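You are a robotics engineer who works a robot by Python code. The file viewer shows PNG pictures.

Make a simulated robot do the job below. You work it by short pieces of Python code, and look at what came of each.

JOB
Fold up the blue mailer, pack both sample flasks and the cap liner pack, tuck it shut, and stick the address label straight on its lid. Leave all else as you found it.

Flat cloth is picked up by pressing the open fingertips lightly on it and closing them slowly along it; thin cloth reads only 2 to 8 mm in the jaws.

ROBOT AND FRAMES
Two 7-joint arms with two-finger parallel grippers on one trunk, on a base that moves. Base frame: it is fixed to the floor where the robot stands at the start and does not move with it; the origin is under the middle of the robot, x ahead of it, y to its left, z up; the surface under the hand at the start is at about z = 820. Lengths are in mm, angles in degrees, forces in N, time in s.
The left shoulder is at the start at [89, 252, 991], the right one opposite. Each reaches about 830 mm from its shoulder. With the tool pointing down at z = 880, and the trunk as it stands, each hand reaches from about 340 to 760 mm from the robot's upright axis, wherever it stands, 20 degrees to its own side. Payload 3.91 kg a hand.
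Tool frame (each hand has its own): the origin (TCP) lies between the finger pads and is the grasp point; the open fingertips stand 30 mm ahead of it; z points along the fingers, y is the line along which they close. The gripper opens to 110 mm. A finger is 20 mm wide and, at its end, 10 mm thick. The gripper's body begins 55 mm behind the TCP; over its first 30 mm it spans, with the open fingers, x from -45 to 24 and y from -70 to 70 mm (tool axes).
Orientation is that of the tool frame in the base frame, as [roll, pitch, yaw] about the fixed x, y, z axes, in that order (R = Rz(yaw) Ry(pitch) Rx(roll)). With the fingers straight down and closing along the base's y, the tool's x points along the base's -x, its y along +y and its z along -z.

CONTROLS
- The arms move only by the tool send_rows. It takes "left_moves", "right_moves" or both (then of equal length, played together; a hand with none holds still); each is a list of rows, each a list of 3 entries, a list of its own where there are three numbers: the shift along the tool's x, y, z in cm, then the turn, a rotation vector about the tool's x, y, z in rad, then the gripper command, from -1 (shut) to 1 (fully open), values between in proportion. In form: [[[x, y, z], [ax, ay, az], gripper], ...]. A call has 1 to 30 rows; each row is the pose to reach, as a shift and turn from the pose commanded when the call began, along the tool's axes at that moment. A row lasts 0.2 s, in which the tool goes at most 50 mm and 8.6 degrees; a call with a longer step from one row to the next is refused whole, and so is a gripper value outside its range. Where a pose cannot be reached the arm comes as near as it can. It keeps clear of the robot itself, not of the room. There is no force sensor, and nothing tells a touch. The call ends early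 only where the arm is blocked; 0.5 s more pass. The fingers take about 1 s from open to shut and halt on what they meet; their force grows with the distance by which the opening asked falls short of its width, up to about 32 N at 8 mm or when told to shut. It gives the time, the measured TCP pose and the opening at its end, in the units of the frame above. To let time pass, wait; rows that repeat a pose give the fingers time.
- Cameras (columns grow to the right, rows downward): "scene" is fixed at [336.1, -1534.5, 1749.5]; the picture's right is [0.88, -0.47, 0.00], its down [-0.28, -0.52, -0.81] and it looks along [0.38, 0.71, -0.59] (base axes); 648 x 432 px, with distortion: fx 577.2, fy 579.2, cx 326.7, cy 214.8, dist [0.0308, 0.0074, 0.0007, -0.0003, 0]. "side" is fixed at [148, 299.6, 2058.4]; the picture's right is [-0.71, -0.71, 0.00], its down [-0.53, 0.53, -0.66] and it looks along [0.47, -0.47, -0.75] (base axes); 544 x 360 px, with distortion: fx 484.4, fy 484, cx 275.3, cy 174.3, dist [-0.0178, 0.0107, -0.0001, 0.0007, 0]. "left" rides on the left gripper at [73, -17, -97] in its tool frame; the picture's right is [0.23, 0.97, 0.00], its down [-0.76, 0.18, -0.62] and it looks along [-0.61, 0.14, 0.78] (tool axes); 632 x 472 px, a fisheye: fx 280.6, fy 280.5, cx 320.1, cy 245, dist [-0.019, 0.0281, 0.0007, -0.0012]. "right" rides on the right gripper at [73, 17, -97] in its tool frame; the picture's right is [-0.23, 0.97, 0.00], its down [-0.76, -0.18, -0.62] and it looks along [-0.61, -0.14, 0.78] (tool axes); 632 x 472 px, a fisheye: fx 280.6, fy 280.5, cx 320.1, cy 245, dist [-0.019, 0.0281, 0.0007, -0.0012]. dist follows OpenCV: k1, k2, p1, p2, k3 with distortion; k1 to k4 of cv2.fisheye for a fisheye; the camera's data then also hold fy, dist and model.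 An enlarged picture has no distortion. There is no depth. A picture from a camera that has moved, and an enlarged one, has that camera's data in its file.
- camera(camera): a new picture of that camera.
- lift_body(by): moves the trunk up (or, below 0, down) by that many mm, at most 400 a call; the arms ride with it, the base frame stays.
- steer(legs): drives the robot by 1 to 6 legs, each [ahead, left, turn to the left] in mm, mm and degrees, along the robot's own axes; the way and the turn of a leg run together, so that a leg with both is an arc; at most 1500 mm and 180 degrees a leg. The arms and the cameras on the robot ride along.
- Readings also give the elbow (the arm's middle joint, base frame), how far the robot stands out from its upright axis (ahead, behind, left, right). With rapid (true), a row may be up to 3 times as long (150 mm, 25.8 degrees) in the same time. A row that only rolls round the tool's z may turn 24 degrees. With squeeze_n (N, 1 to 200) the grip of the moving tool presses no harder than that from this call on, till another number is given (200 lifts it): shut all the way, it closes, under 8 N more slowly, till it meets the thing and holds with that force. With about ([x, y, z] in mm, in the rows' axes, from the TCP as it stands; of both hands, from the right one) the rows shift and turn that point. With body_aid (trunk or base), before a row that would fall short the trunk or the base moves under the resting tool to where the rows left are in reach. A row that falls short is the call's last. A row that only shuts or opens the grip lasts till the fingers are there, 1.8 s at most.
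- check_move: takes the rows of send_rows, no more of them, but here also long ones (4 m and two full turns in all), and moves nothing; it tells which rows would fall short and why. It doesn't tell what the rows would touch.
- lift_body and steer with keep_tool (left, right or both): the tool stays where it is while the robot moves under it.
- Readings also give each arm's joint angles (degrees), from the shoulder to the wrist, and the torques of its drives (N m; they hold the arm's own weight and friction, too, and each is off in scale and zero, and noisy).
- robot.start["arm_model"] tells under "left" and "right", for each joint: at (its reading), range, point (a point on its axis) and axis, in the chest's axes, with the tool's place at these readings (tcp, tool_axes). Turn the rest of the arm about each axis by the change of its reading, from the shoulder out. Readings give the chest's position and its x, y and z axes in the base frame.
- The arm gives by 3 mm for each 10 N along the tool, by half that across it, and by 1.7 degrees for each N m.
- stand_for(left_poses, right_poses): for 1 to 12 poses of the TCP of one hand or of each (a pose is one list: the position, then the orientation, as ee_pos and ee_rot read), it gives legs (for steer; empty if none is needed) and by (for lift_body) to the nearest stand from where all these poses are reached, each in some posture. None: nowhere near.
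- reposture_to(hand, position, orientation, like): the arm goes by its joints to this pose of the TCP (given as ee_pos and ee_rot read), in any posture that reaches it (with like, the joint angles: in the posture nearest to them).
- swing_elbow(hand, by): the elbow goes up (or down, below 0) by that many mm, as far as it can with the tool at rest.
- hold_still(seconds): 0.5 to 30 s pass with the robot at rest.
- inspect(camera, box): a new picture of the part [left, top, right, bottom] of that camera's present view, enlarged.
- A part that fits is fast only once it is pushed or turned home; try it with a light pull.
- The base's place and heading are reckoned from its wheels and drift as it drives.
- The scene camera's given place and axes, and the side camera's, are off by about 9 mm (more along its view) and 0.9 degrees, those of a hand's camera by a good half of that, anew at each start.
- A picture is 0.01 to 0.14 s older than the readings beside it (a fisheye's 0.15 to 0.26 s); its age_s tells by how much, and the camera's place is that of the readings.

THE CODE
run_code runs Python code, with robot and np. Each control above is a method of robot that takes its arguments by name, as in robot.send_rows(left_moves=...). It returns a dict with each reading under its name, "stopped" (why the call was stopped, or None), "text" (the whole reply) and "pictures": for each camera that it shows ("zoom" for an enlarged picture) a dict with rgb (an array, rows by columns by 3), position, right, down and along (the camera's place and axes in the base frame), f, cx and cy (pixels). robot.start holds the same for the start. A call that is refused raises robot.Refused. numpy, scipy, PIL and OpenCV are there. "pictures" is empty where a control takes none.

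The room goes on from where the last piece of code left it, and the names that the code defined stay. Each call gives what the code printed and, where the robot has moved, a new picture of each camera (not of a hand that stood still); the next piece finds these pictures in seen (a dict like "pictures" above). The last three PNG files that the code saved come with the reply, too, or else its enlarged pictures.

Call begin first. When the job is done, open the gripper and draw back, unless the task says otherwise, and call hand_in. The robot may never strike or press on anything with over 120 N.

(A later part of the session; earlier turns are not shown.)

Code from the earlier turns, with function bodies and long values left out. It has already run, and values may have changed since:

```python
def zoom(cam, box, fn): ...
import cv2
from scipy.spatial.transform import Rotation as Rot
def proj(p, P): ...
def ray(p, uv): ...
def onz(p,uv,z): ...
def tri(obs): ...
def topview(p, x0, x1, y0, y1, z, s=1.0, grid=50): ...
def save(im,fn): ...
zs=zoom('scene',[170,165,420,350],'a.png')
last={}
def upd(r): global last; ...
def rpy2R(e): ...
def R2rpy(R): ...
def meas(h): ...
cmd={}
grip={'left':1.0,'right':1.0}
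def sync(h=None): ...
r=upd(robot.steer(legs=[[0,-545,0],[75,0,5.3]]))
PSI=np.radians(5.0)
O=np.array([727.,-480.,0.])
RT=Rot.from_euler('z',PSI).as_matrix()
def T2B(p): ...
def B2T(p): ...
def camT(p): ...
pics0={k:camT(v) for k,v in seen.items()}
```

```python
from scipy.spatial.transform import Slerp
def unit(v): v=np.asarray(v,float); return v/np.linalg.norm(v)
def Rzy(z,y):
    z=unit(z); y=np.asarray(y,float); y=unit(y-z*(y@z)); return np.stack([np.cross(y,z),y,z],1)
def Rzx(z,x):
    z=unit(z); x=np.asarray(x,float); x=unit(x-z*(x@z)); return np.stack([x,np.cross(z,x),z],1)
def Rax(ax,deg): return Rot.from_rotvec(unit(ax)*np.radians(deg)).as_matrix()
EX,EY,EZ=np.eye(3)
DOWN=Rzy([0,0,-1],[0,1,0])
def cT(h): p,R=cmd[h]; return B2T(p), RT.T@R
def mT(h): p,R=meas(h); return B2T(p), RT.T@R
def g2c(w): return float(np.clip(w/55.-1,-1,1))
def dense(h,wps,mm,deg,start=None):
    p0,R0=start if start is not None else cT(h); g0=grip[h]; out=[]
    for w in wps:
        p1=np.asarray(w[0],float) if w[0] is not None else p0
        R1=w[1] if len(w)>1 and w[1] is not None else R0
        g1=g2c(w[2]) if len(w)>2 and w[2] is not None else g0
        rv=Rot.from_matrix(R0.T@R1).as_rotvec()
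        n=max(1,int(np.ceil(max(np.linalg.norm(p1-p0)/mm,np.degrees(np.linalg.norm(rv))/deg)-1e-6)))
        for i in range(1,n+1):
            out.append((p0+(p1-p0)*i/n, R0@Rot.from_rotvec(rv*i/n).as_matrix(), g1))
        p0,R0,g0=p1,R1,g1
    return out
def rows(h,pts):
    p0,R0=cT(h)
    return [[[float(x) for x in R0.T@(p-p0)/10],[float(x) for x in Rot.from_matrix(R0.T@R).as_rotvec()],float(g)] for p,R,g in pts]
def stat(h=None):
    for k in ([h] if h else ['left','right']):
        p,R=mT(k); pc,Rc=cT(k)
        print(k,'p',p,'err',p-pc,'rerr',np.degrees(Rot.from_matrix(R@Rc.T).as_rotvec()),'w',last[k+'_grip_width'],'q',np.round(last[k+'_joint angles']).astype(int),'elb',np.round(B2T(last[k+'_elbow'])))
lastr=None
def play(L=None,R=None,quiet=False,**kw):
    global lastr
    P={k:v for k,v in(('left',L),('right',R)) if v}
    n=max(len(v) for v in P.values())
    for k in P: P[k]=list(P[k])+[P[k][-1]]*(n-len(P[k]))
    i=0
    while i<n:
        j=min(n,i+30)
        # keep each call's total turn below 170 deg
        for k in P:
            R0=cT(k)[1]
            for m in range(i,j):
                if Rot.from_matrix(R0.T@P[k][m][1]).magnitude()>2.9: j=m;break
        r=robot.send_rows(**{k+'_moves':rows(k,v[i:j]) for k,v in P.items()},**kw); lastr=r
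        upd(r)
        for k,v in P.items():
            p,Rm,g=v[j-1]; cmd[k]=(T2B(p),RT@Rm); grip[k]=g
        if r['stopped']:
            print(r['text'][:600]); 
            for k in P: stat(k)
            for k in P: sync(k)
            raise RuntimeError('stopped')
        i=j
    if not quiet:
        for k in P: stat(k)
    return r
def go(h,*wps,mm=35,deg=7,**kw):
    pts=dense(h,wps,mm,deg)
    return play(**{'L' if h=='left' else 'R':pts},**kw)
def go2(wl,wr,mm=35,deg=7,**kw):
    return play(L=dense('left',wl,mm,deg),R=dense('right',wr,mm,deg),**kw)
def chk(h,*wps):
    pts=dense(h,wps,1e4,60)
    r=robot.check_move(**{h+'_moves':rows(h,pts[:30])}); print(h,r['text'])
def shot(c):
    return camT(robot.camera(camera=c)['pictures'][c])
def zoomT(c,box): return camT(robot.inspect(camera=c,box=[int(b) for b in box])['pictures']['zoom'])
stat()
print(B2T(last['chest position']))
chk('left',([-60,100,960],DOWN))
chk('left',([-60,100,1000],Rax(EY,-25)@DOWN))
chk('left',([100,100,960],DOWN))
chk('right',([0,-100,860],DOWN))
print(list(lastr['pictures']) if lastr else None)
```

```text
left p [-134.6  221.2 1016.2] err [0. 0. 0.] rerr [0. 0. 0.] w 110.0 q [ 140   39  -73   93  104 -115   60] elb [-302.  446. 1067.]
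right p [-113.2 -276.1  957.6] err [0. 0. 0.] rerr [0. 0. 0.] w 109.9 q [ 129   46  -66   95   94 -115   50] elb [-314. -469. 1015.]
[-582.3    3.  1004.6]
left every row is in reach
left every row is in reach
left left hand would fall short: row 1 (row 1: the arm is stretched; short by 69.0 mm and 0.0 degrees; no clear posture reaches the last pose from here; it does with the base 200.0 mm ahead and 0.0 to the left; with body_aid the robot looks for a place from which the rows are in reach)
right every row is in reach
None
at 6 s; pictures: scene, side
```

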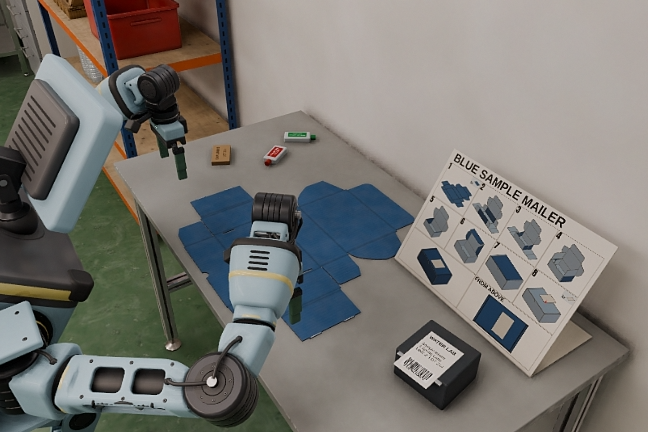

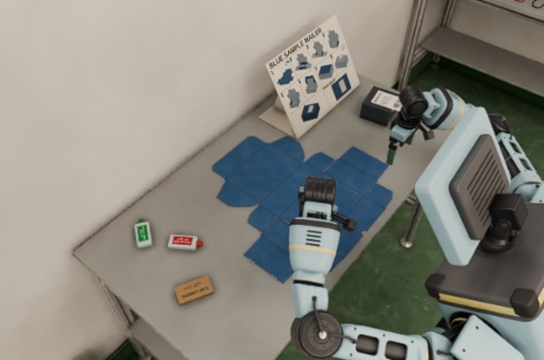

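```python
views=[]
def grab(h):
    robot.hold_still(seconds=0.5)
    r=upd(robot.camera(camera=h)) 
    p=camT(r['pictures'][h]); views.append((h,p,mT(h)))
    return p
def tryview(h,p,R):
    pts=dense(h,[(p,R)],1e4,60)
    t=robot.check_move(**{h+'_moves':rows(h,pts)})['text']
    if 'every row' not in t: print(h,p,t[:200]); return
    go(h,(p,R)); grab(h)
grab('left'); grab('right')
for p,R in [([-100,90,970],Rax(EY,-10)@DOWN),([-60,40,930],Rax(EZ,-40)@Rax(EY,-15)@DOWN),([-20,130,940],Rax(EZ,-80)@Rax(EY,-15)@DOWN),([-120,60,930],Rax(EZ,20)@Rax(EY,-20)@DOWN),([-60,60,1020],Rax(EY,-25)@DOWN),([-130,260,1000],Rax(EY,-20)@DOWN)]:
    tryview('left',p,R)
for p,R in [([-100,-90,970],Rax(EY,-10)@DOWN),([-60,-40,930],Rax(EZ,40)@Rax(EY,-15)@DOWN),([-20,-130,940],Rax(EZ,80)@Rax(EY,-15)@DOWN),([-120,-60,930],Rax(EZ,-20)@Rax(EY,-20)@DOWN),([-60,-60,1020],Rax(EY,-25)@DOWN),([-130,-260,1000],Rax(EY,-20)@DOWN)]:
    tryview('right',p,R)
ims=[topview(v[1],-220,420,-340,340,823,0.55,0) for v in views]
while len(ims)%4: ims.append(np.zeros_like(ims[0]))
save(np.vstack([np.hstack(ims[i:i+4]) for i in range(0,len(ims),4)]),'a.png')
```

```text
left p [-99.1  89.8 969.3] err [ 0.9 -0.2 -0.7] rerr [ 0.  -0.2  0.1] w 110.0 q [143  23 -84  91  96 -98  68] elb [-265.  360. 1085.]
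left p [-58.9  41.7 929.2] err [ 1.1  1.7 -0.8] rerr [-0.2 -0.2  0. ] w 110.0 q [135  18 -82  84  91 -88  26] elb [-247.  334. 1046.]
left p [-19.7 130.4 939.5] err [ 0.3  0.4 -0.5] rerr [-0.1  0.2 -0.2] w 110.0 q [134  25 -78  70 100 -94 -33] elb [-257.  371. 1039.]
left p [-118.9   60.5  929.3] err [ 1.1  0.5 -0.7] rerr [0.1 0.2 0.3] w 110.0 q [142  19 -88 100  86 -98 100] elb [-252.  337. 1076.]
left p [ -60.    59.8 1018.5] err [-0.  -0.2 -1.5] rerr [ 0.2 -0.  -0.1] w 110.0 q [148  18 -84  85  86 -95  67] elb [-264.  332. 1110.]
left p [-130.4  260.3  999.3] err [-0.4  0.3 -0.7] rerr [ 0.2 -0.1  0.1] w 110.0 q [147  52 -80 110  93 -99  58] elb [-354.  500. 1066.]
right p [-98.8 -88.4 969.1] err [ 1.2  1.6 -0.9] rerr [-0.1 -0.1  0.2] w 109.9 q [143  25 -84  92  97 -99  68] elb [-263. -361. 1081.]
right p [-59.3 -39.1 931.3] err [0.7 0.9 1.3] rerr [-0.2  0.1  0.1] w 109.9 q [138  20 -84  84  94 -88  26] elb [-244. -335. 1048.]
right p [ -21.1 -130.2  938.7] err [-1.1 -0.2 -1.3] rerr [0.4 0.3 0. ] w 109.9 q [136  27 -81  71 103 -93 -33] elb [-255. -370. 1036.]
right p [-119.6  -61.3  930.6] err [ 0.4 -1.3  0.6] rerr [ 0.   0.1 -0. ] w 109.9 q [143  21 -88 101  87 -98  99] elb [-254. -337. 1075.]
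right p [ -59.4  -59.2 1018.7] err [ 0.6  0.8 -1.3] rerr [-0.  -0.2 -0.2] w 109.9 q [148  20 -84  87  86 -95  67] elb [-260. -329. 1105.]
right p [-130.5 -259.6 1000.1] err [-0.5  0.4  0.1] rerr [-0.  -0.1 -0.1] w 109.9 q [ 147   54  -80  110   93 -100   57] elb [-353. -499. 1065.]
at 36 s; pictures: scene, right, left, side, a.png
```

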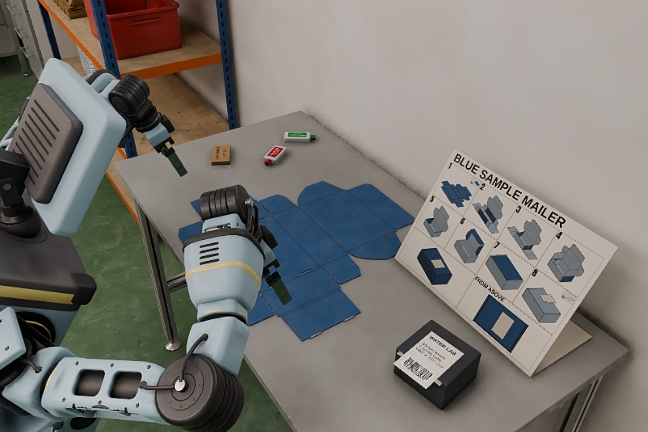

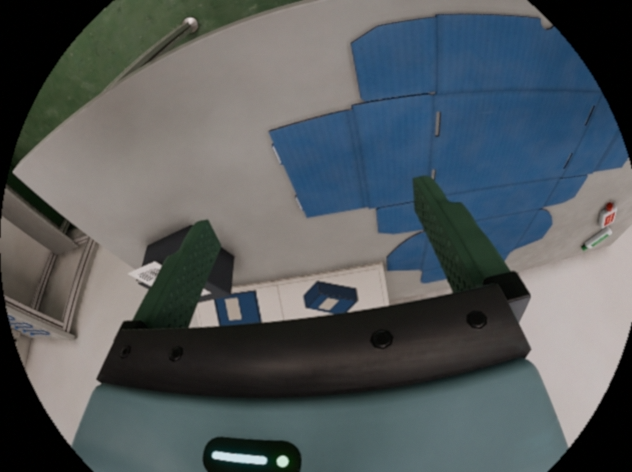

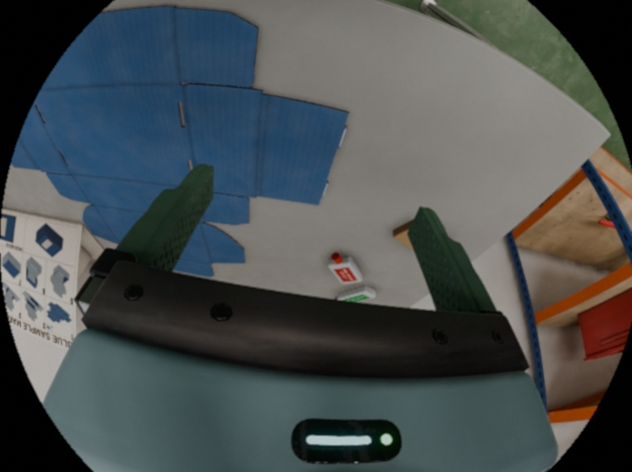

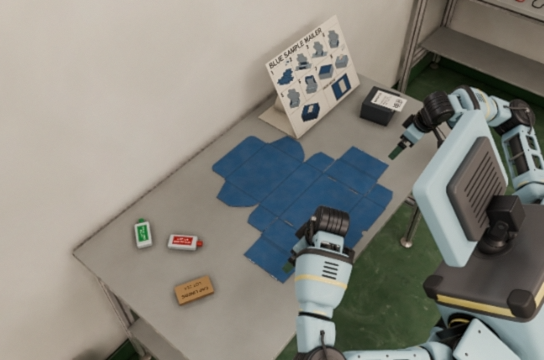

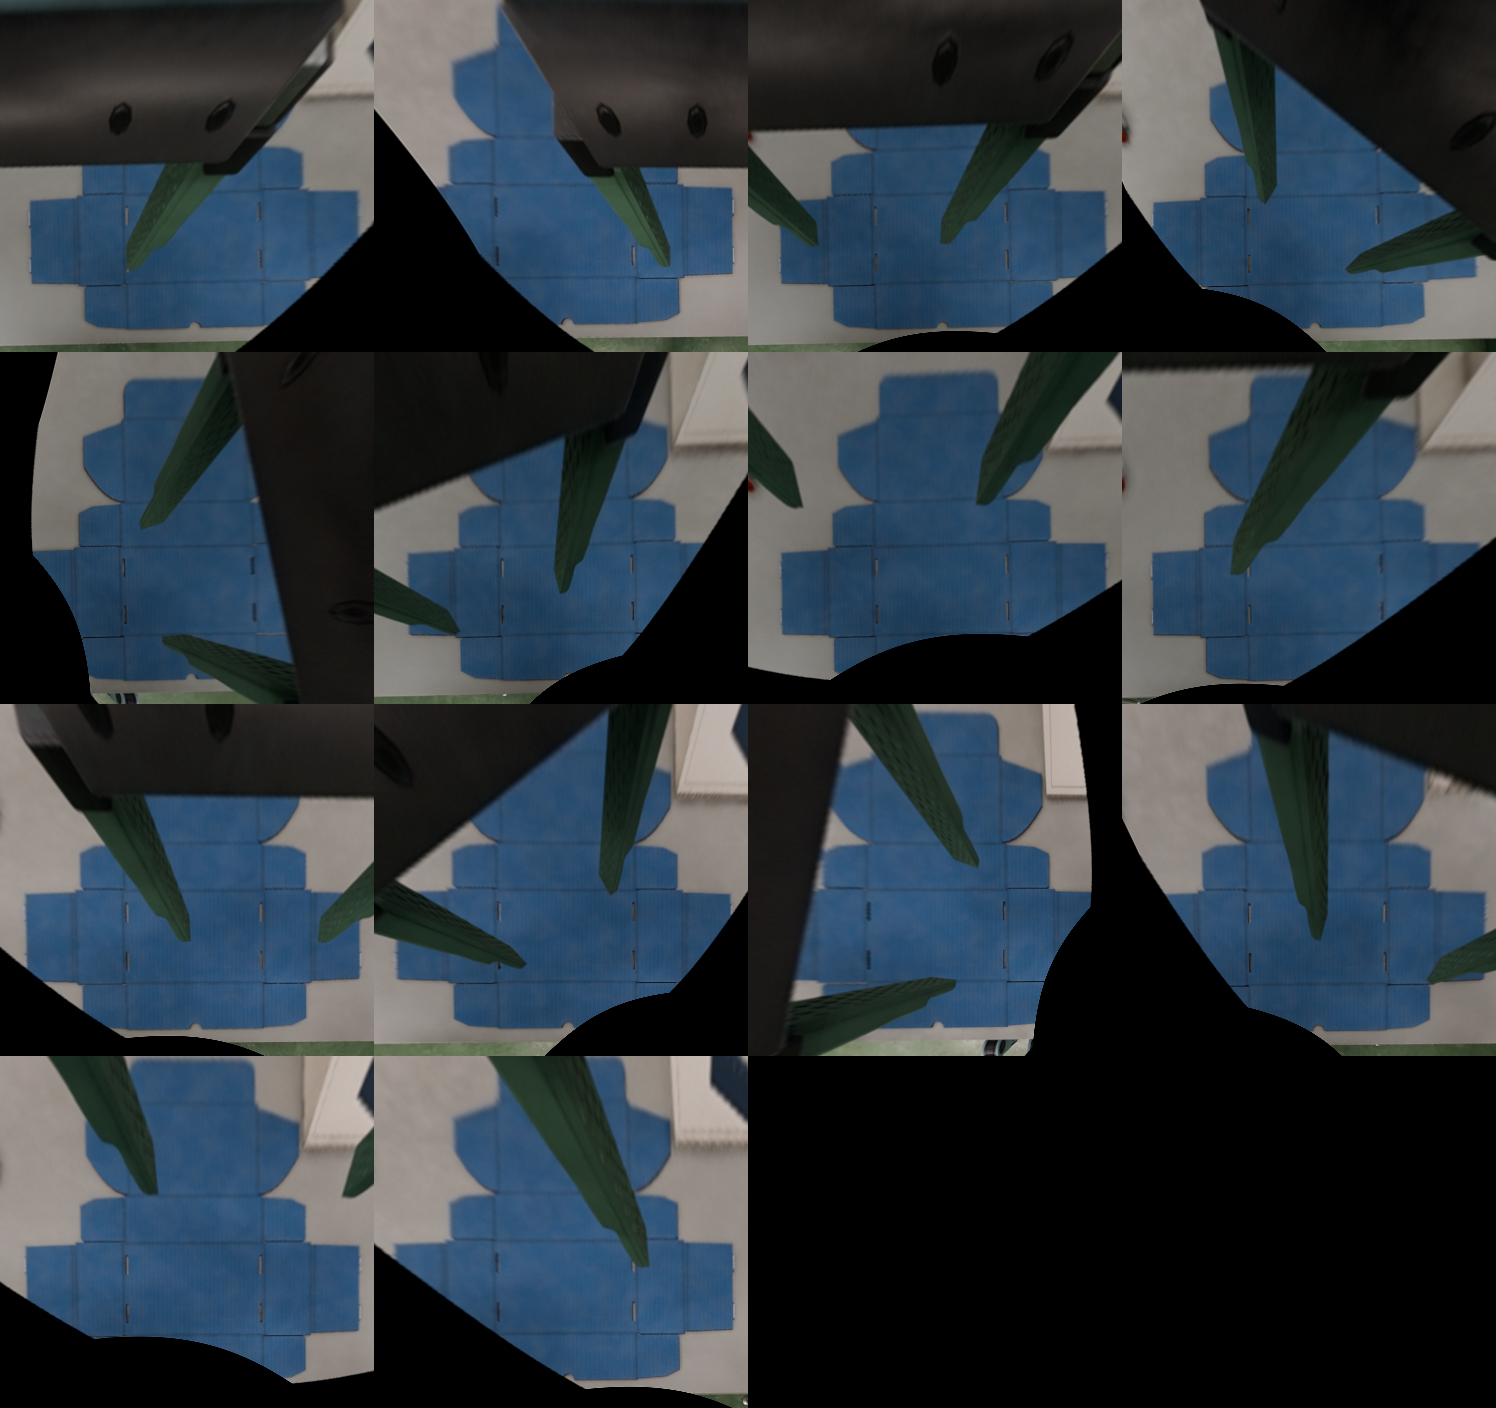

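```python
from scipy.optimize import least_squares
feats=[(44,123),(-44,123),(44,-120),(-44,-120),(-160,0),(-77,303),(76,303),(-76,-300),(75,-300),(-153,200),(152,200),(-153,-198),(152,-198),(-84,208),(83,208),(-84,-207),(83,-207),(-84,128),(83,128),(-84,-126),(83,-126),(166,124),(166,-122),(324,116),(324,-114),(292,192),(395,105),(395,-102),(-165,126),(-165,-125)]
def patch(p,c,half,z=823,s=2.0):
    return topview(p,c[0]-half,c[0]+half,c[1]-half,c[1]+half,z,s,0)
def nrm(im):
    im=cv2.GaussianBlur(im.astype(np.float32),(0,0),1.5); return im
zsT=camT(zs)
sideT=camT(robot.start['pictures']['side']); sceneT=camT(robot.start['pictures']['scene'])
def match(p,ref,c,c2=None,z=823,srch=18,half=14):
    c2=c if c2 is None else c2
    t=nrm(patch(ref,c,half,z)); im=nrm(patch(p,c2,half+srch,z))
    m=cv2.matchTemplate(im,t,cv2.TM_CCOEFF_NORMED); _,v,_,loc=cv2.minMaxLoc(m)
    x,y=loc
    if x==0 or y==0 or x==m.shape[1]-1 or y==m.shape[0]-1: return None,0
    dx=0.5*(m[y,x-1]-m[y,x+1])/(m[y,x-1]-2*m[y,x]+m[y,x+1]); dy=0.5*(m[y-1,x]-m[y+1,x])/(m[y-1,x]-2*m[y,x]+m[y+1,x])
    P=np.array([c2[0]+srch-(y+dy)/2,c2[1]+srch-(x+dx)/2,z])
    return proj(p,P),v
allv=[(h,p,t) for h,p,t in views]+[('scene',zsT,None),('side',sideT,None)]
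obs=[]
for i,(h,p,t) in enumerate(allv):
    n=0
    for j,c in enumerate(feats):
        uv,v=match(p,zsT,c)
        if uv is not None and v>0.88 and 5<uv[0]<p['rgb'].shape[1]-5 and 5<uv[1]<p['rgb'].shape[0]-5: obs.append((i,j,uv)); n+=1
    print(h,n,end='; ')
def corr(p,x):
    # x: shift (3) and rotation (3, deg) in the camera's own axes
    M=np.stack([p['right'],p['down'],p['along']],1); q=dict(p)
    q['position']=p['position']+M@x[:3]; M2=M@Rot.from_rotvec(np.radians(x[3:6])).as_matrix()
    q['right'],q['down'],q['along']=M2.T; return q
names=['left','right','scene','side']
def res(x):
    cs={n:x[6*k:6*k+6] for k,n in enumerate(names)}; z=x[24]; F=x[25:].reshape(-1,2)
    ps=[corr(p,cs[h]) for h,p,t in allv]; r=[]
    for i,j,uv in obs: r.append(proj(ps[i],[F[j,0],F[j,1],z])-uv)
    r=np.concatenate(r)
    pri=np.concatenate([cs[n]/(np.array([4,4,4,.4,.4,.4]) if n in('left','right') else np.array([12,12,15,1,1,1])) for n in names])
    return np.concatenate([r/0.7,pri,(F-np.array(feats)).ravel()/30])
x0=np.concatenate([np.zeros(24),[823],np.array(feats,float).ravel()])
sol=least_squares(res,x0,loss='soft_l1',max_nfev=40)
x=sol.x; print()
for k,n in enumerate(names): print(n,np.round(x[6*k:6*k+6],2).tolist())
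print('z',x[24]); rr=res(x)[:2*len(obs)]*0.7; print('med',np.median(np.abs(rr)),np.percentile(np.abs(rr),90))
print(np.hstack([np.array(feats),x[25:].reshape(-1,2)]))
```

```text
left 6; right 12; left 6; left 6; left 4; left 4; left 3; left 4; right 12; right 11; right 11; right 12; right 13; right 14; scene 30; side 6; 
left [2.05, 4.87, 0.21, -0.13, -0.09, 0.37]
right [7.0, -0.69, -0.43, 0.52, -0.11, -0.61]
scene [-3.54, -8.32, 5.98, -0.48, -0.03, -0.76]
side [-0.75, -1.67, -6.66, 0.42, 0.22, -0.02]
z 824.5980103952039
med 0.2589677995696036 0.8763734179262401
[[  44.   123.    34.8  112.6]
 [ -44.   123.   -51.1  111.1]
 [  44.  -120.    38.4 -124.7]
 [ -44.  -120.   -48.5 -127.2]
 [-160.     0.  -165.6   -9.9]
 [ -77.   303.   -87.2  286.3]
 [  76.   303.    64.   288.2]
 [ -76.  -300.   -78.3 -302.2]
 [  75.  -300.    72.1 -300.9]
 [-153.   200.  -162.2  185.6]
 [ 152.   200.   140.8  188.7]
 [-153.  -198.  -156.  -203.3]
 [ 152.  -198.   147.6 -199.3]
 [ -84.   208.   -93.3  193.9]
 [  83.   208.    72.2  196.6]
 [ -84.  -207.   -87.4 -211.1]
 [  83.  -207.    78.7 -208.7]
 [ -84.   128.   -92.8  114.6]
 [  83.   128.    72.8  117.2]
 [ -84.  -126.   -89.3 -133.8]
 [  83.  -126.    77.4 -130.1]
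 [ 166.   124.   156.   114.6]
 [ 166.  -122.   159.8 -125.6]
 [ 324.   116.   312.6  109.6]
 [ 324.  -114.   317.4 -115. ]
 [ 292.   192.   279.8  183.1]
 [ 395.   105.   383.4   98.6]
 [ 395.  -102.   387.  -103.8]
 [-165.   126.  -172.2  112.4]
 [-165.  -125.  -168.6 -132.8]]
at 36 s; pictures: none, as the robot has not moved
```

```python
CAL={n:x[6*k:6*k+6].copy() for k,n in enumerate(names)}; F=x[25:].reshape(-1,2).copy(); ZS=x[24]
def nrm(im):
    im=cv2.GaussianBlur(im.astype(np.float32),(0,0),1.5)
    g=np.log(im[...,0]+im[...,1]+8); return g
ref=corr(zsT,CAL['scene']); obs=[]
for i,(h,p,t) in enumerate(allv):
    n=0
    for j,c in enumerate(F):
        uv,v=match(corr(p,CAL[h]),ref,c,z=ZS,srch=7)
        if uv is not None and v>0.8 and 5<uv[0]<p['rgb'].shape[1]-5 and 5<uv[1]<p['rgb'].shape[0]-5: obs.append((i,j,uv)); n+=1
    print(h,n,end='; ')
sol=least_squares(res,x,loss='cauchy',max_nfev=40)
x=sol.x; print()
for k,n in enumerate(names): print(n,np.round(x[6*k:6*k+6],2).tolist())
print('z',x[24]); rr=res(x)[:2*len(obs)]*0.7; print('med',np.median(np.abs(rr)),np.percentile(np.abs(rr),90))
CAL={n:x[6*k:6*k+6].copy() for k,n in enumerate(names)}; F=x[25:].reshape(-1,2).copy(); ZS=x[24]
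def cshot(c): return corr(shot(c),CAL[c])
def czoom(c,box):
    return corr(zoomT(c,box),CAL[c]) if c in('scene','side') else zfix(c,zoomT(c,box))
def zfix(c,z):
    # enlarged fisheye pictures may look along another axis: apply the mount's correction as a rigid motion
    p=shot(c); q=corr(p,CAL[c])
    M=np.stack([p['right'],p['down'],p['along']],1); M2=np.stack([q['right'],q['down'],q['along']],1); D=M2@np.linalg.inv(M)
    z=dict(z); z['position']=z['position']+q['position']-p['position']
    for k in('right','down','along'): z[k]=D@z[k]
    return z
def draw(p,polys,col=(255,255,0),scale=1,im=None):
    if im is None: im=cv2.resize(np.ascontiguousarray(p['rgb']),None,fx=scale,fy=scale,interpolation=cv2.INTER_CUBIC)
    for P in polys:
        P=np.asarray(P,float)
        if P.ndim==1: 
            uv=(proj(p,P)+.5)*scale-.5; cv2.circle(im,tuple(int(round(a*16)) for a in uv),40,col,1,cv2.LINE_AA,4); continue
        Q=np.concatenate([np.linspace(P[i],P[i+1],8) for i in range(len(P)-1)])
        if ((Q-p['position'])@p['along']<5).any(): continue
        uv=(proj(p,Q)+.5)*scale-.5
        cv2.polylines(im,[np.clip(np.round(uv*16),-1e6,1e6).astype(np.int32)],False,col,1,cv2.LINE_AA,4)
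    return im
def fingers(h,w=None):
    p,R=mT(h); w=last[h+'_grip_width'] if w is None else w; out=[]
    for s in(1,-1):
        y0=s*w/2;y1=s*(w/2+10)
        out.append(np.array([[10,y0,-30],[10,y0,30],[-10,y0,30],[-10,y0,-30]])@R.T+p)
        out.append(np.array([[10,y0,30],[10,y1,30],[10,y1,0]])@R.T+p)
    return out
ims=[]
for h in('left','right'):
    for box in([150,140,270,260],[380,150,500,270]):
        z=czoom(h,box); ims.append(draw(z,fingers(h)))
save(np.vstack([np.hstack(ims[:2]),np.hstack(ims[2:])]),'a.png')
```

```text
left 11; right 14; left 13; left 13; left 9; left 12; left 14; left 10; right 14; right 13; right 13; right 15; right 14; right 16; scene 30; side 16; 
left [1.55, 4.63, -1.24, -0.38, 0.05, 0.55]
right [7.36, -0.52, -0.42, 0.54, -0.14, -0.59]
scene [-4.56, -10.29, 6.12, -0.55, -0.0, -0.78]
side [0.12, -1.83, -9.1, 0.42, 0.18, -0.02]
z 824.6340749618297
med 0.2444789136278871 0.8744122701132767
at 36 s; pictures: a.png
```

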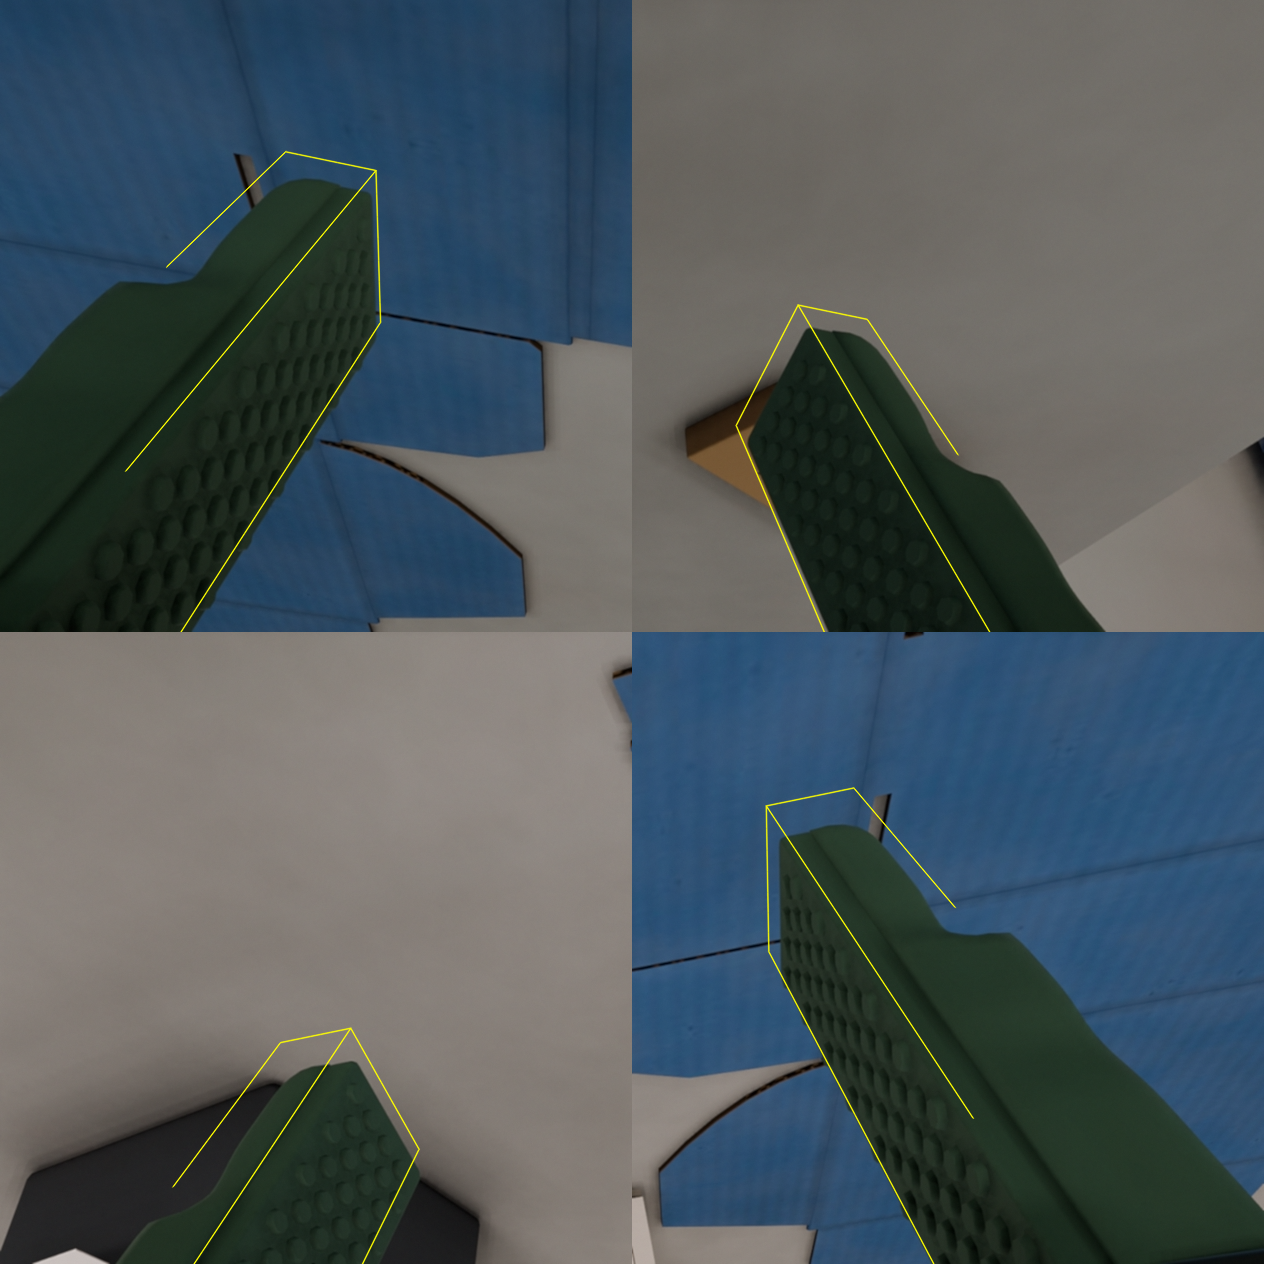

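```python
def planeview(p,o,a,b,ra,rb,s=4,grid=10,lab=True):
    # a: right, b: up
    A=np.arange(ra[0],ra[1],1/s); B=np.arange(rb[1],rb[0],-1/s)
    BB,AA=np.meshgrid(B,A,indexing='ij')
    uv=proj(p,np.asarray(o,float)+AA[...,None]*np.asarray(a,float)+BB[...,None]*np.asarray(b,float)).astype(np.float32)
    im=cv2.remap(np.ascontiguousarray(p['rgb']),uv[...,0],uv[...,1],cv2.INTER_CUBIC)
    if grid:
        for aa in np.arange(np.ceil(ra[0]/grid)*grid,ra[1],grid):
            c=int(round((aa-ra[0])*s)); cv2.putText(im,str(int(aa)),(c-10,12),0,0.35,(255,255,0),1)
            for bb in np.arange(np.ceil(rb[0]/grid)*grid,rb[1],grid):
                r=int(round((rb[1]-bb)*s)); cv2.circle(im,(c,r),1,(255,255,0),-1)
        for bb in np.arange(np.ceil(rb[0]/grid)*grid,rb[1],grid):
            r=int(round((rb[1]-bb)*s)); cv2.putText(im,str(int(bb)),(2,r+4),0,0.35,(255,255,0),1)
    return im
def bright(im,g=0.6): return (255*(im/255.)**g).astype(np.uint8)
p,R=mT('right'); z=czoom('right',[380,150,560,330])
a=planeview(z,p+R[:,0]*9,R[:,1],R[:,2],(30,100),(-70,40),6)
p,R=mT('left'); z=czoom('left',[60,130,260,330])
b=planeview(z,p+R[:,0]*9,-R[:,1],R[:,2],(30,100),(-70,40),6)
save(bright(np.hstack([a,b])),'a.png')
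# sheet pose
F0=np.array(feats,float)
c=(F[0]+F[1]+F[2]+F[3])/4; dv=unit((F[5]+F[6]-F[7]-F[8])/2); print('centre',c,'yaw',np.degrees(np.arctan2(-dv[0],dv[1])))
du=np.array([dv[1],-dv[0]])
ref=corr(zsT,CAL['scene'])
save(planeview(ref,[c[0],c[1],ZS],[-dv[0],-dv[1],0],[du[0],du[1],0],(-320,30),(-210,410),2.6,20),'b.png')
```

```text
centre [-6.8 -6.9] yaw 0.8251359293166416
at 36 s; pictures: a.png, b.png
```

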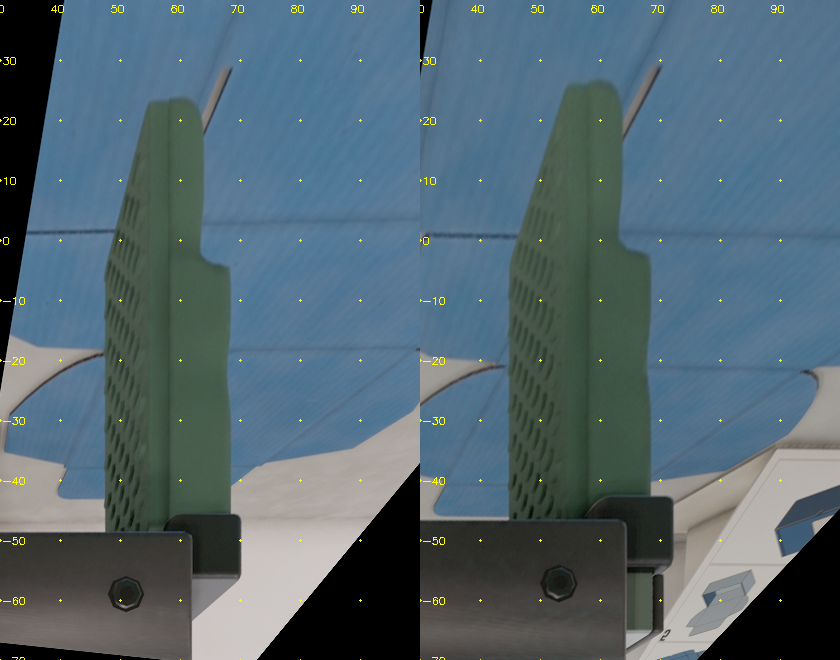

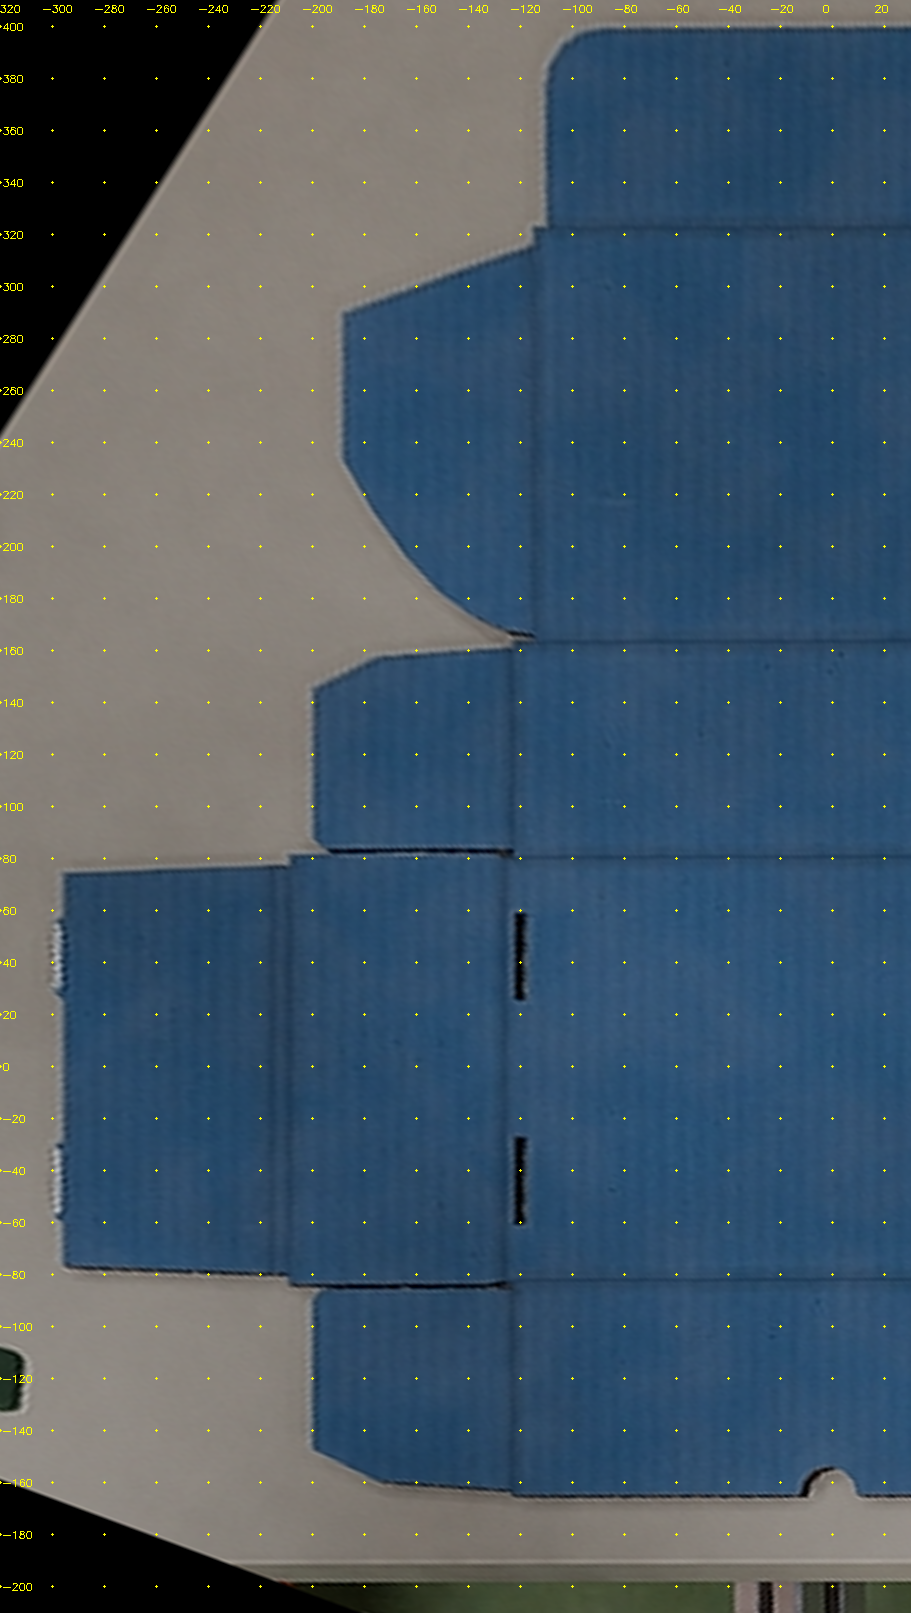

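```python
O=T2B([c[0],c[1],0]); PSI=PSI+np.radians(0.825); RT=Rot.from_euler('z',PSI).as_matrix()
print(O,np.degrees(PSI))
def tip(p,R,l=30): return np.asarray(p,float)-l*R[:,2]   # TCP for a fingertip place
RL=Rax(EX,-15)@DOWN; RR=Rax(EX,15)@DOWN
print(RL[:,2],RR[:,2])
go2([([-20,150,900],DOWN,0)],[([-20,-150,900],DOWN,0)])
go2([([-20,105,862],DOWN,0)],[([-20,-105,862],DOWN,0)],mm=15)
for zt in [828,826,825,824,823,822,821]:
    go2([([-20,105,zt+30],)],[([-20,-105,zt+30],)],quiet=True)
    e=[mT(h)[0][2]-30 for h in('left','right')]
    print(zt,np.round(e,1),last['left_joint torques'],last['right_joint torques'])
    if min(e)-zt>1.5: break
```

```text
[ 720.9 -487.4    0. ] 5.825
[ 0.  -0.3 -1. ] [ 0.   0.3 -1. ]
left p [-19.8 151.5 901.5] err [0.2 1.5 1.5] rerr [ 0.1 -0.  -0. ] w 0.1 q [136  22 -87  71  96 -99  50] elb [-239.  364. 1037.]
right p [ -20.  -150.3  901. ] err [-0.  -0.3  1. ] rerr [-0.   0.2  0.1] w 0.1 q [136  25 -88  71  97 -99  46] elb [-254. -346. 1038.]
left p [-20.4 105.1 861.9] err [-0.4  0.1 -0.1] rerr [ 0.2 -0.1 -0.1] w 0.1 q [133  16 -88  69  94 -96  53] elb [-228.  333. 1020.]
right p [ -18.3 -105.6  861.9] err [ 1.7 -0.6 -0.1] rerr [-0.   0.  -0.2] w 0.1 q [133  20 -88  70  94 -96  50] elb [-239. -321. 1020.]
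828 [828.4 829. ] [20.59, 0.94, 7.02, 0.09, -0.09, 0.11, 0.05] [19.69, -0.93, 7.05, 0.46, 0.23, 0.15, -0.04]
826 [825.6 826.8] [20.58, 1.01, 6.98, 0.12, -0.07, 0.06, 0.03] [18.99, -0.62, 7.77, 1.05, 0.17, 0.04, 0.11]
825 [824.3 824.9] [20.78, 0.97, 7.11, 0.0, -0.04, 0.0, 0.01] [19.31, -0.07, 7.82, 0.56, 0.18, 0.16, 0.04]
824 [823.3 823.5] [20.72, 0.99, 7.08, 0.11, -0.03, 0.0, 0.01] [19.45, -1.04, 7.82, 1.05, 0.22, 0.24, 0.02]
823 [823.4 823. ] [19.9, -0.08, 6.91, -0.36, -0.13, 0.08, -0.03] [19.72, -1.22, 7.09, 0.34, 0.26, 0.0, 0.11]
822 [823.4 823. ] [19.19, 0.73, 6.67, 0.35, 0.02, 0.13, 0.04] [18.11, -0.94, 7.03, 0.87, 0.1, 0.23, 0.01]
821 [823.4 823. ] [18.34, -0.1, 5.49, -0.12, 0.23, -0.21, -0.02] [18.05, -1.68, 6.0, 0.11, 0.32, -0.12, 0.04]
at 43 s; pictures: scene, right, left, side
```

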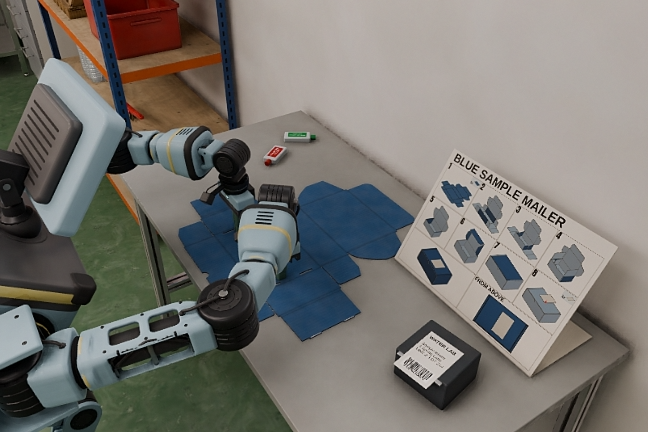

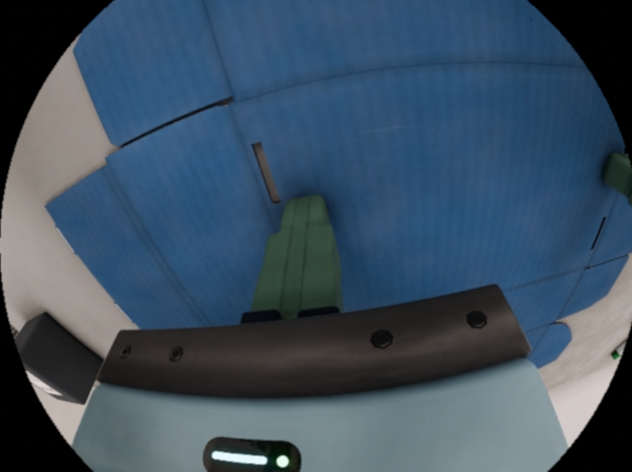

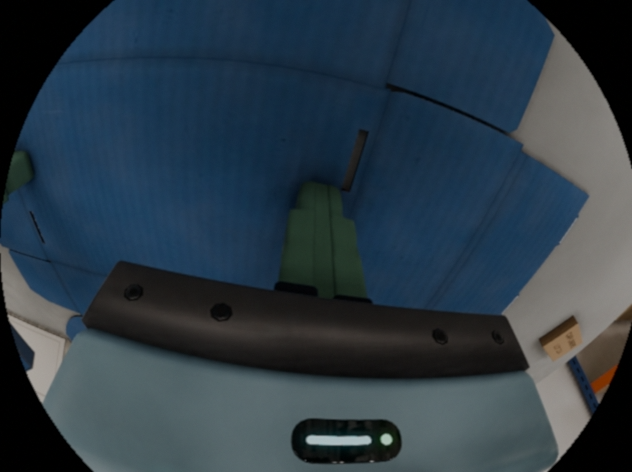

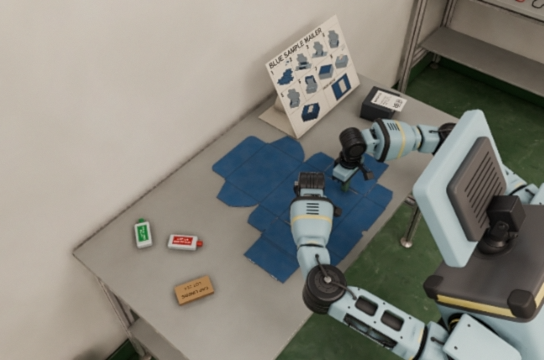

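```python
go2([([-110,105,851],)],[([-110,-105,851],)],mm=8)
go2([([-110,105,880],),([-110,170,960],)],[([-110,-105,880],),([-110,-170,960],)],mm=20)
```

```text
left p [-110.3  105.5  854. ] err [-0.3  0.5  3. ] rerr [-0.  -0.3 -0.1] w 0.1 q [133  26 -88  95  96 -94  70] elb [-244.  382. 1016.]
right p [-109.7 -103.8  853.2] err [0.3 1.2 2.2] rerr [ 0.1 -0.2  0.1] w 0.1 q [133  30 -88  97  96 -94  67] elb [-257. -374. 1015.]
left p [-110.8  170.3  959.4] err [-0.8  0.3 -0.6] rerr [ 0.1 -0.3 -0.1] w 0.1 q [ 140   33  -82   94  103 -104   64] elb [-268.  425. 1067.]
right p [-110.4 -169.8  960.7] err [-0.4  0.2  0.7] rerr [ 0.2 -0.1 -0. ] w 0.1 q [ 140   36  -81   94  102 -105   60] elb [-288. -410. 1061.]
at 47 s; pictures: scene, right, left, side
```

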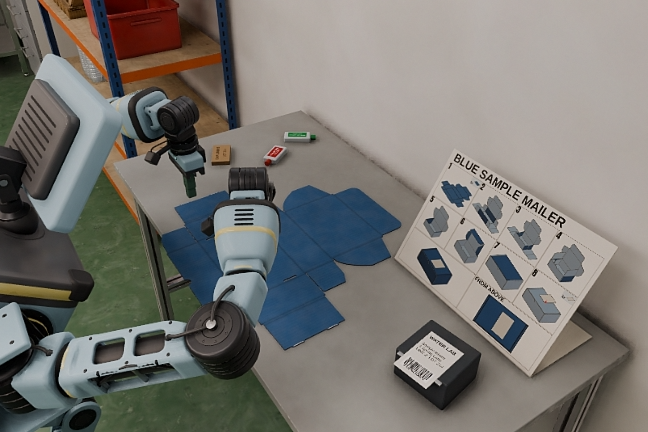

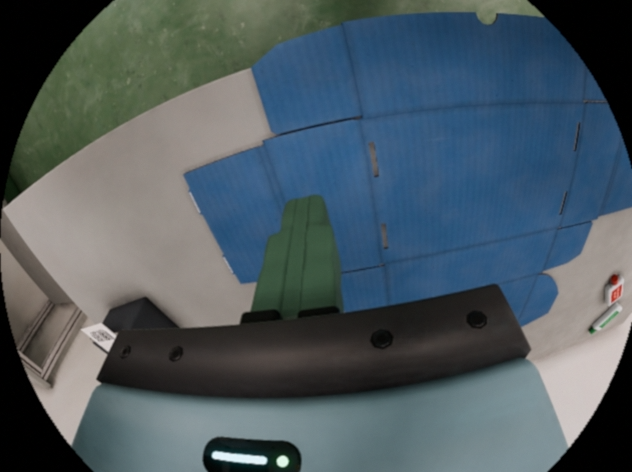

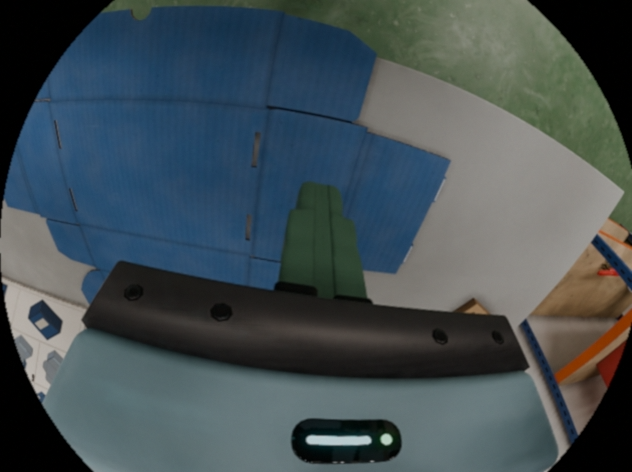

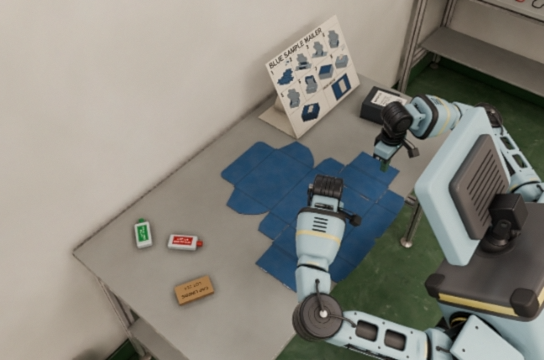

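```python
# refit calibration with the sheet top fixed at 823 (old frame data are still in allv)
def res2(y):
    xx=np.concatenate([y[:24],[823.1],y[24:]]); return res(xx)
sol=least_squares(res2,np.concatenate([x[:24],x[25:]]),loss='cauchy',max_nfev=30); y=sol.x
CAL={n:y[6*k:6*k+6].copy() for k,n in enumerate(names)}
for n in names: print(n,np.round(CAL[n],2).tolist())
def Hm(R=np.eye(3),t=(0,0,0)):
    M=np.eye(4); M[:3,:3]=R; M[:3,3]=t; return M
def hinge(pt,ax,deg):
    R=Rax(ax,deg); pt=np.asarray(pt,float); return Hm(R,pt-R@pt)
def ap(M,P): P=np.asarray(P,float); return P@M[:3,:3].T+M[:3,3]
A_,B_=81.5,125.5
S=dict(u=-90,v=0,yaw=0,front=0,back=0,lid=0,tuck=0,fl=0,fr=0,bl=0,br=0,wl=0,wr=0,sl=0,sr=0,r1l=0,r1r=0,r2l=0,r2r=0,pitch=0,roll=0,z=821.5)
def frames(S):
    M={}; M['base']=Hm(Rax(EZ,S['yaw'])@Rax(EY,S['pitch'])@Rax(EX,S['roll']),[S['u'],S['v'],S['z']])
    M['front']=M['base']@hinge([-A_,0,0],EY,S['front']); M['back']=M['base']@hinge([A_,0,0],-EY,S['back'])
    M['lid']=M['back']@hinge([164,0,0],-EY,S['lid']); M['tuck']=M['lid']@hinge([323,0,0],-EY,S['tuck'])
    for k,s in(('l',1),('r',-1)):
        M['f'+k]=M['front']@hinge([0,s*123,0],s*EX,S['f'+k]); M['b'+k]=M['back']@hinge([0,s*123,0],s*EX,S['b'+k])
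        M['w'+k]=M['lid']@hinge([0,s*114.5,0],s*EX,S['w'+k]); M['s'+k]=M['base']@hinge([0,s*B_,0],s*EX,S['s'+k])
        M['r1'+k]=M['s'+k]@hinge([0,s*209,0],s*EX,S['r1'+k]); M['r2'+k]=M['r1'+k]@hinge([0,s*216,0],s*EX,S['r2'+k])
    return M
OUT={'base':[(-A_,-B_),(-A_,B_),(A_,B_),(A_,-B_)],
 'front':[(-A_,-123),(-164.5,-123),(-164.5,-10),(-155,0),(-164.5,10),(-164.5,123),(-A_,123)],
 'back':[(A_,-123),(164,-123),(164,123),(A_,123)],'lid':[(164,-114.5),(323,-114.5),(323,114.5),(164,114.5)],
 'tuck':[(323,-110),(380,-110),(393,-105),(399,-91),(399,91),(393,105),(380,110),(323,110)]}
for k,s in(('l',1),('r',-1)):
    ear=[(84,123),(84,194),(89,200),(147,200),(159,174),(162,123)]
    OUT['f'+k]=[(-a,s*b) for a,b in ear]; OUT['b'+k]=[(a,s*b) for a,b in ear]
    OUT['w'+k]=[(a,s*b) for a,b in[(165,114.5),(169,129),(184,150),(207,171),(234,188),(290,188),(315,114.5)]]
    OUT['s'+k]=[(a,s*b) for a,b in[(-82.5,B_),(-82.5,209),(82.5,209),(82.5,B_)]]
    OUT['r1'+k]=[(a,s*b) for a,b in[(-79,209),(-79,216),(79,216),(79,209)]]
    OUT['r2'+k]=[(a,s*b) for a,b in[(-79,216),(-76,296),(-59,296),(-57,300),(-29,300),(-27,296),(27,296),(29,300),(57,300),(59,296),(76,296),(79,216)]]
def mp(S,name,a,b,c=0): return ap(frames(S)[name],[a,b,c])
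def model(S,only=None,off=0):
    M=frames(S); out=[ap(M[k],[(a,b,off) for a,b in v+v[:1]]) for k,v in OUT.items() if only is None or k in only]
    if only is None or 'base' in only:
      for s in(1,-1):
        for t in(1,-1): out.append(ap(M['base'],[(t*27,s*117.5,1.5),(t*60,s*117.5,1.5),(t*60,s*122.5,1.5),(t*27,s*122.5,1.5),(t*27,s*117.5,1.5)]))
    return out
def pad(ims,axis=1):
    k=0 if axis==1 else 1; m=max(i.shape[k] for i in ims)
    return np.concatenate([np.pad(i,[(0,m-i.shape[0]) if k==0 else (0,0),(0,m-i.shape[1]) if k==1 else (0,0),(0,0)]) for i in ims],axis)
PL,PR=cshot('left'),cshot('right')
save(pad([draw(PL,model(S,off=1.5),scale=1.5),draw(PR,model(S,off=1.5),scale=1.5)]),'a.png')
```

```text
left [1.69, 3.5, -0.54, -0.37, 0.04, 0.56]
right [7.23, -1.64, 0.24, 0.55, -0.16, -0.57]
scene [-5.3, -9.4, 5.56, -0.56, 0.03, -0.78]
side [0.31, -1.58, -9.45, 0.4, 0.17, -0.0]
at 47 s; pictures: a.png
```

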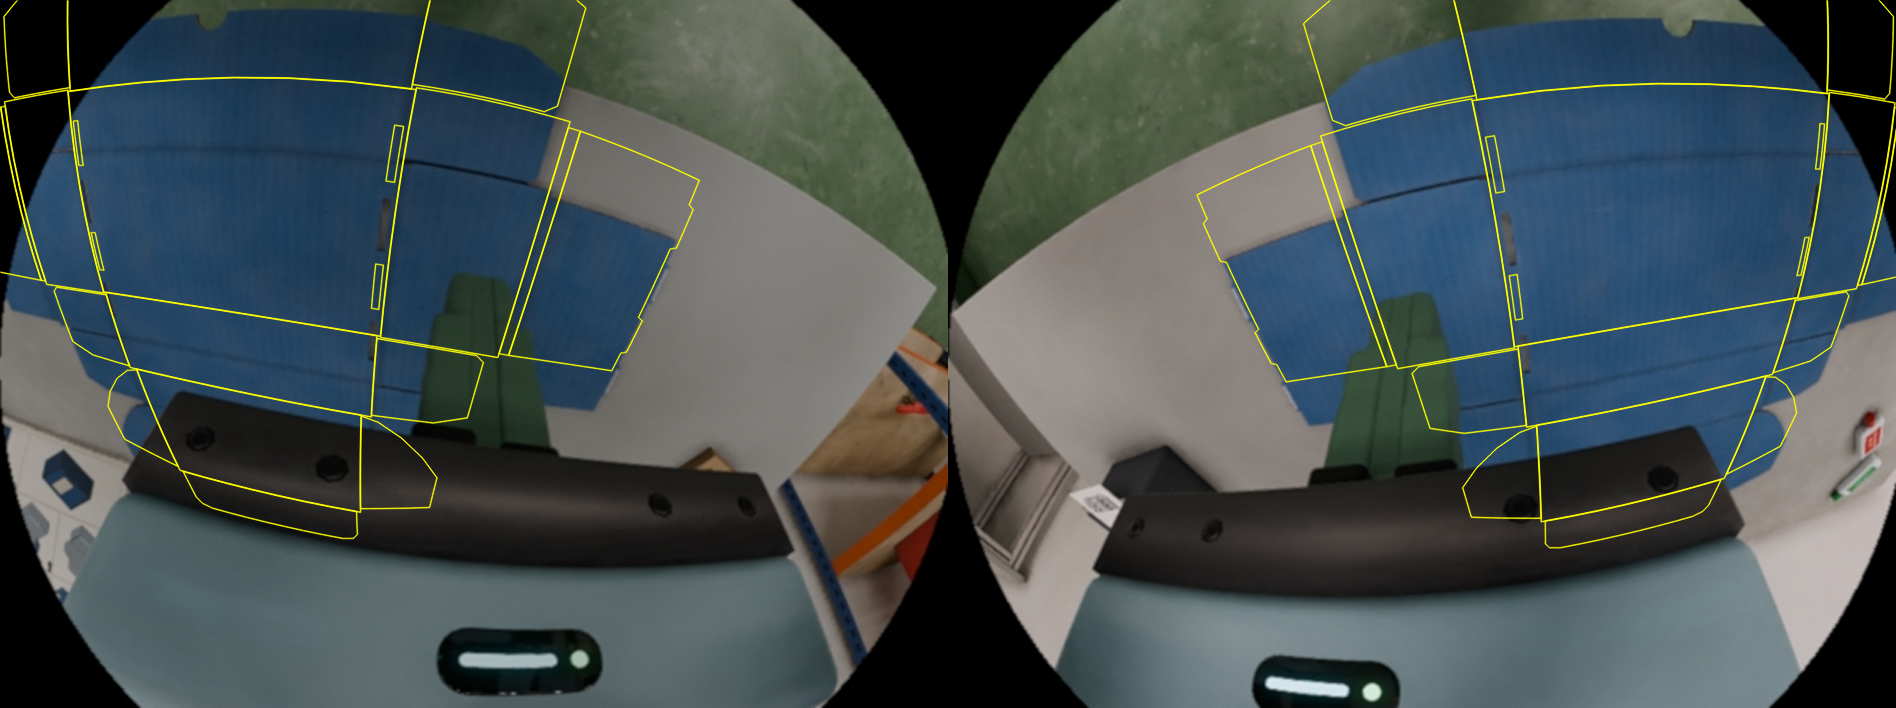

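```python
def fit(S,keys,pts,verbose=True):
    # pts: (picture, uv, panel, (a,b,c))
    def f(y):
        T=dict(S); T.update(dict(zip(keys,y))); M=frames(T)
        return np.concatenate([proj(p,ap(M[n],(list(q)+[0])[:3]))-np.array(uv) for p,uv,n,q in pts]+[(y-y0)*0.002])
    y0=np.array([S[k] for k in keys],float)
    s=least_squares(f,y0,loss='soft_l1'); S.update(dict(zip(keys,[round(float(a),1) for a in s.x])))
    if verbose: print({k:S[k] for k in keys},'res',np.round(s.fun[:2*len(pts)],1))
def sc(uv,s=1.5,dx=0,dy=0): return ((uv[0]-dx+.5)/s-.5,(uv[1]-dy+.5)/s-.5)
fit(S,['u','v','yaw'],[(PL,sc((384,224)),'base',(-43.5,120,1.5)),(PL,sc((677,240)),'r2l',(-76,296,1.5)),(PL,sc((594,409)),'r2l',(76,296,1.5)),(PR,sc((1510,239),dx=948),'base',(-43.5,-120,1.5)),(PR,sc((1227,260),dx=948),'r2r',(-76,-296,1.5)),(PR,sc((1309,425),dx=948),'r2r',(76,-296,1.5))])
save(pad([draw(PL,model(S,off=1.5),scale=1.5),draw(PR,model(S,off=1.5),scale=1.5)]),'a.png')
```

```text
{'u': -45.2, 'v': 1.7, 'yaw': 0.6} res [ 1.3  0.4 -1.2 -0.6 -0.4  0.3 -0.3 -0.4 -0.4  0.1  2.5 -0.3]
at 47 s; pictures: a.png
```

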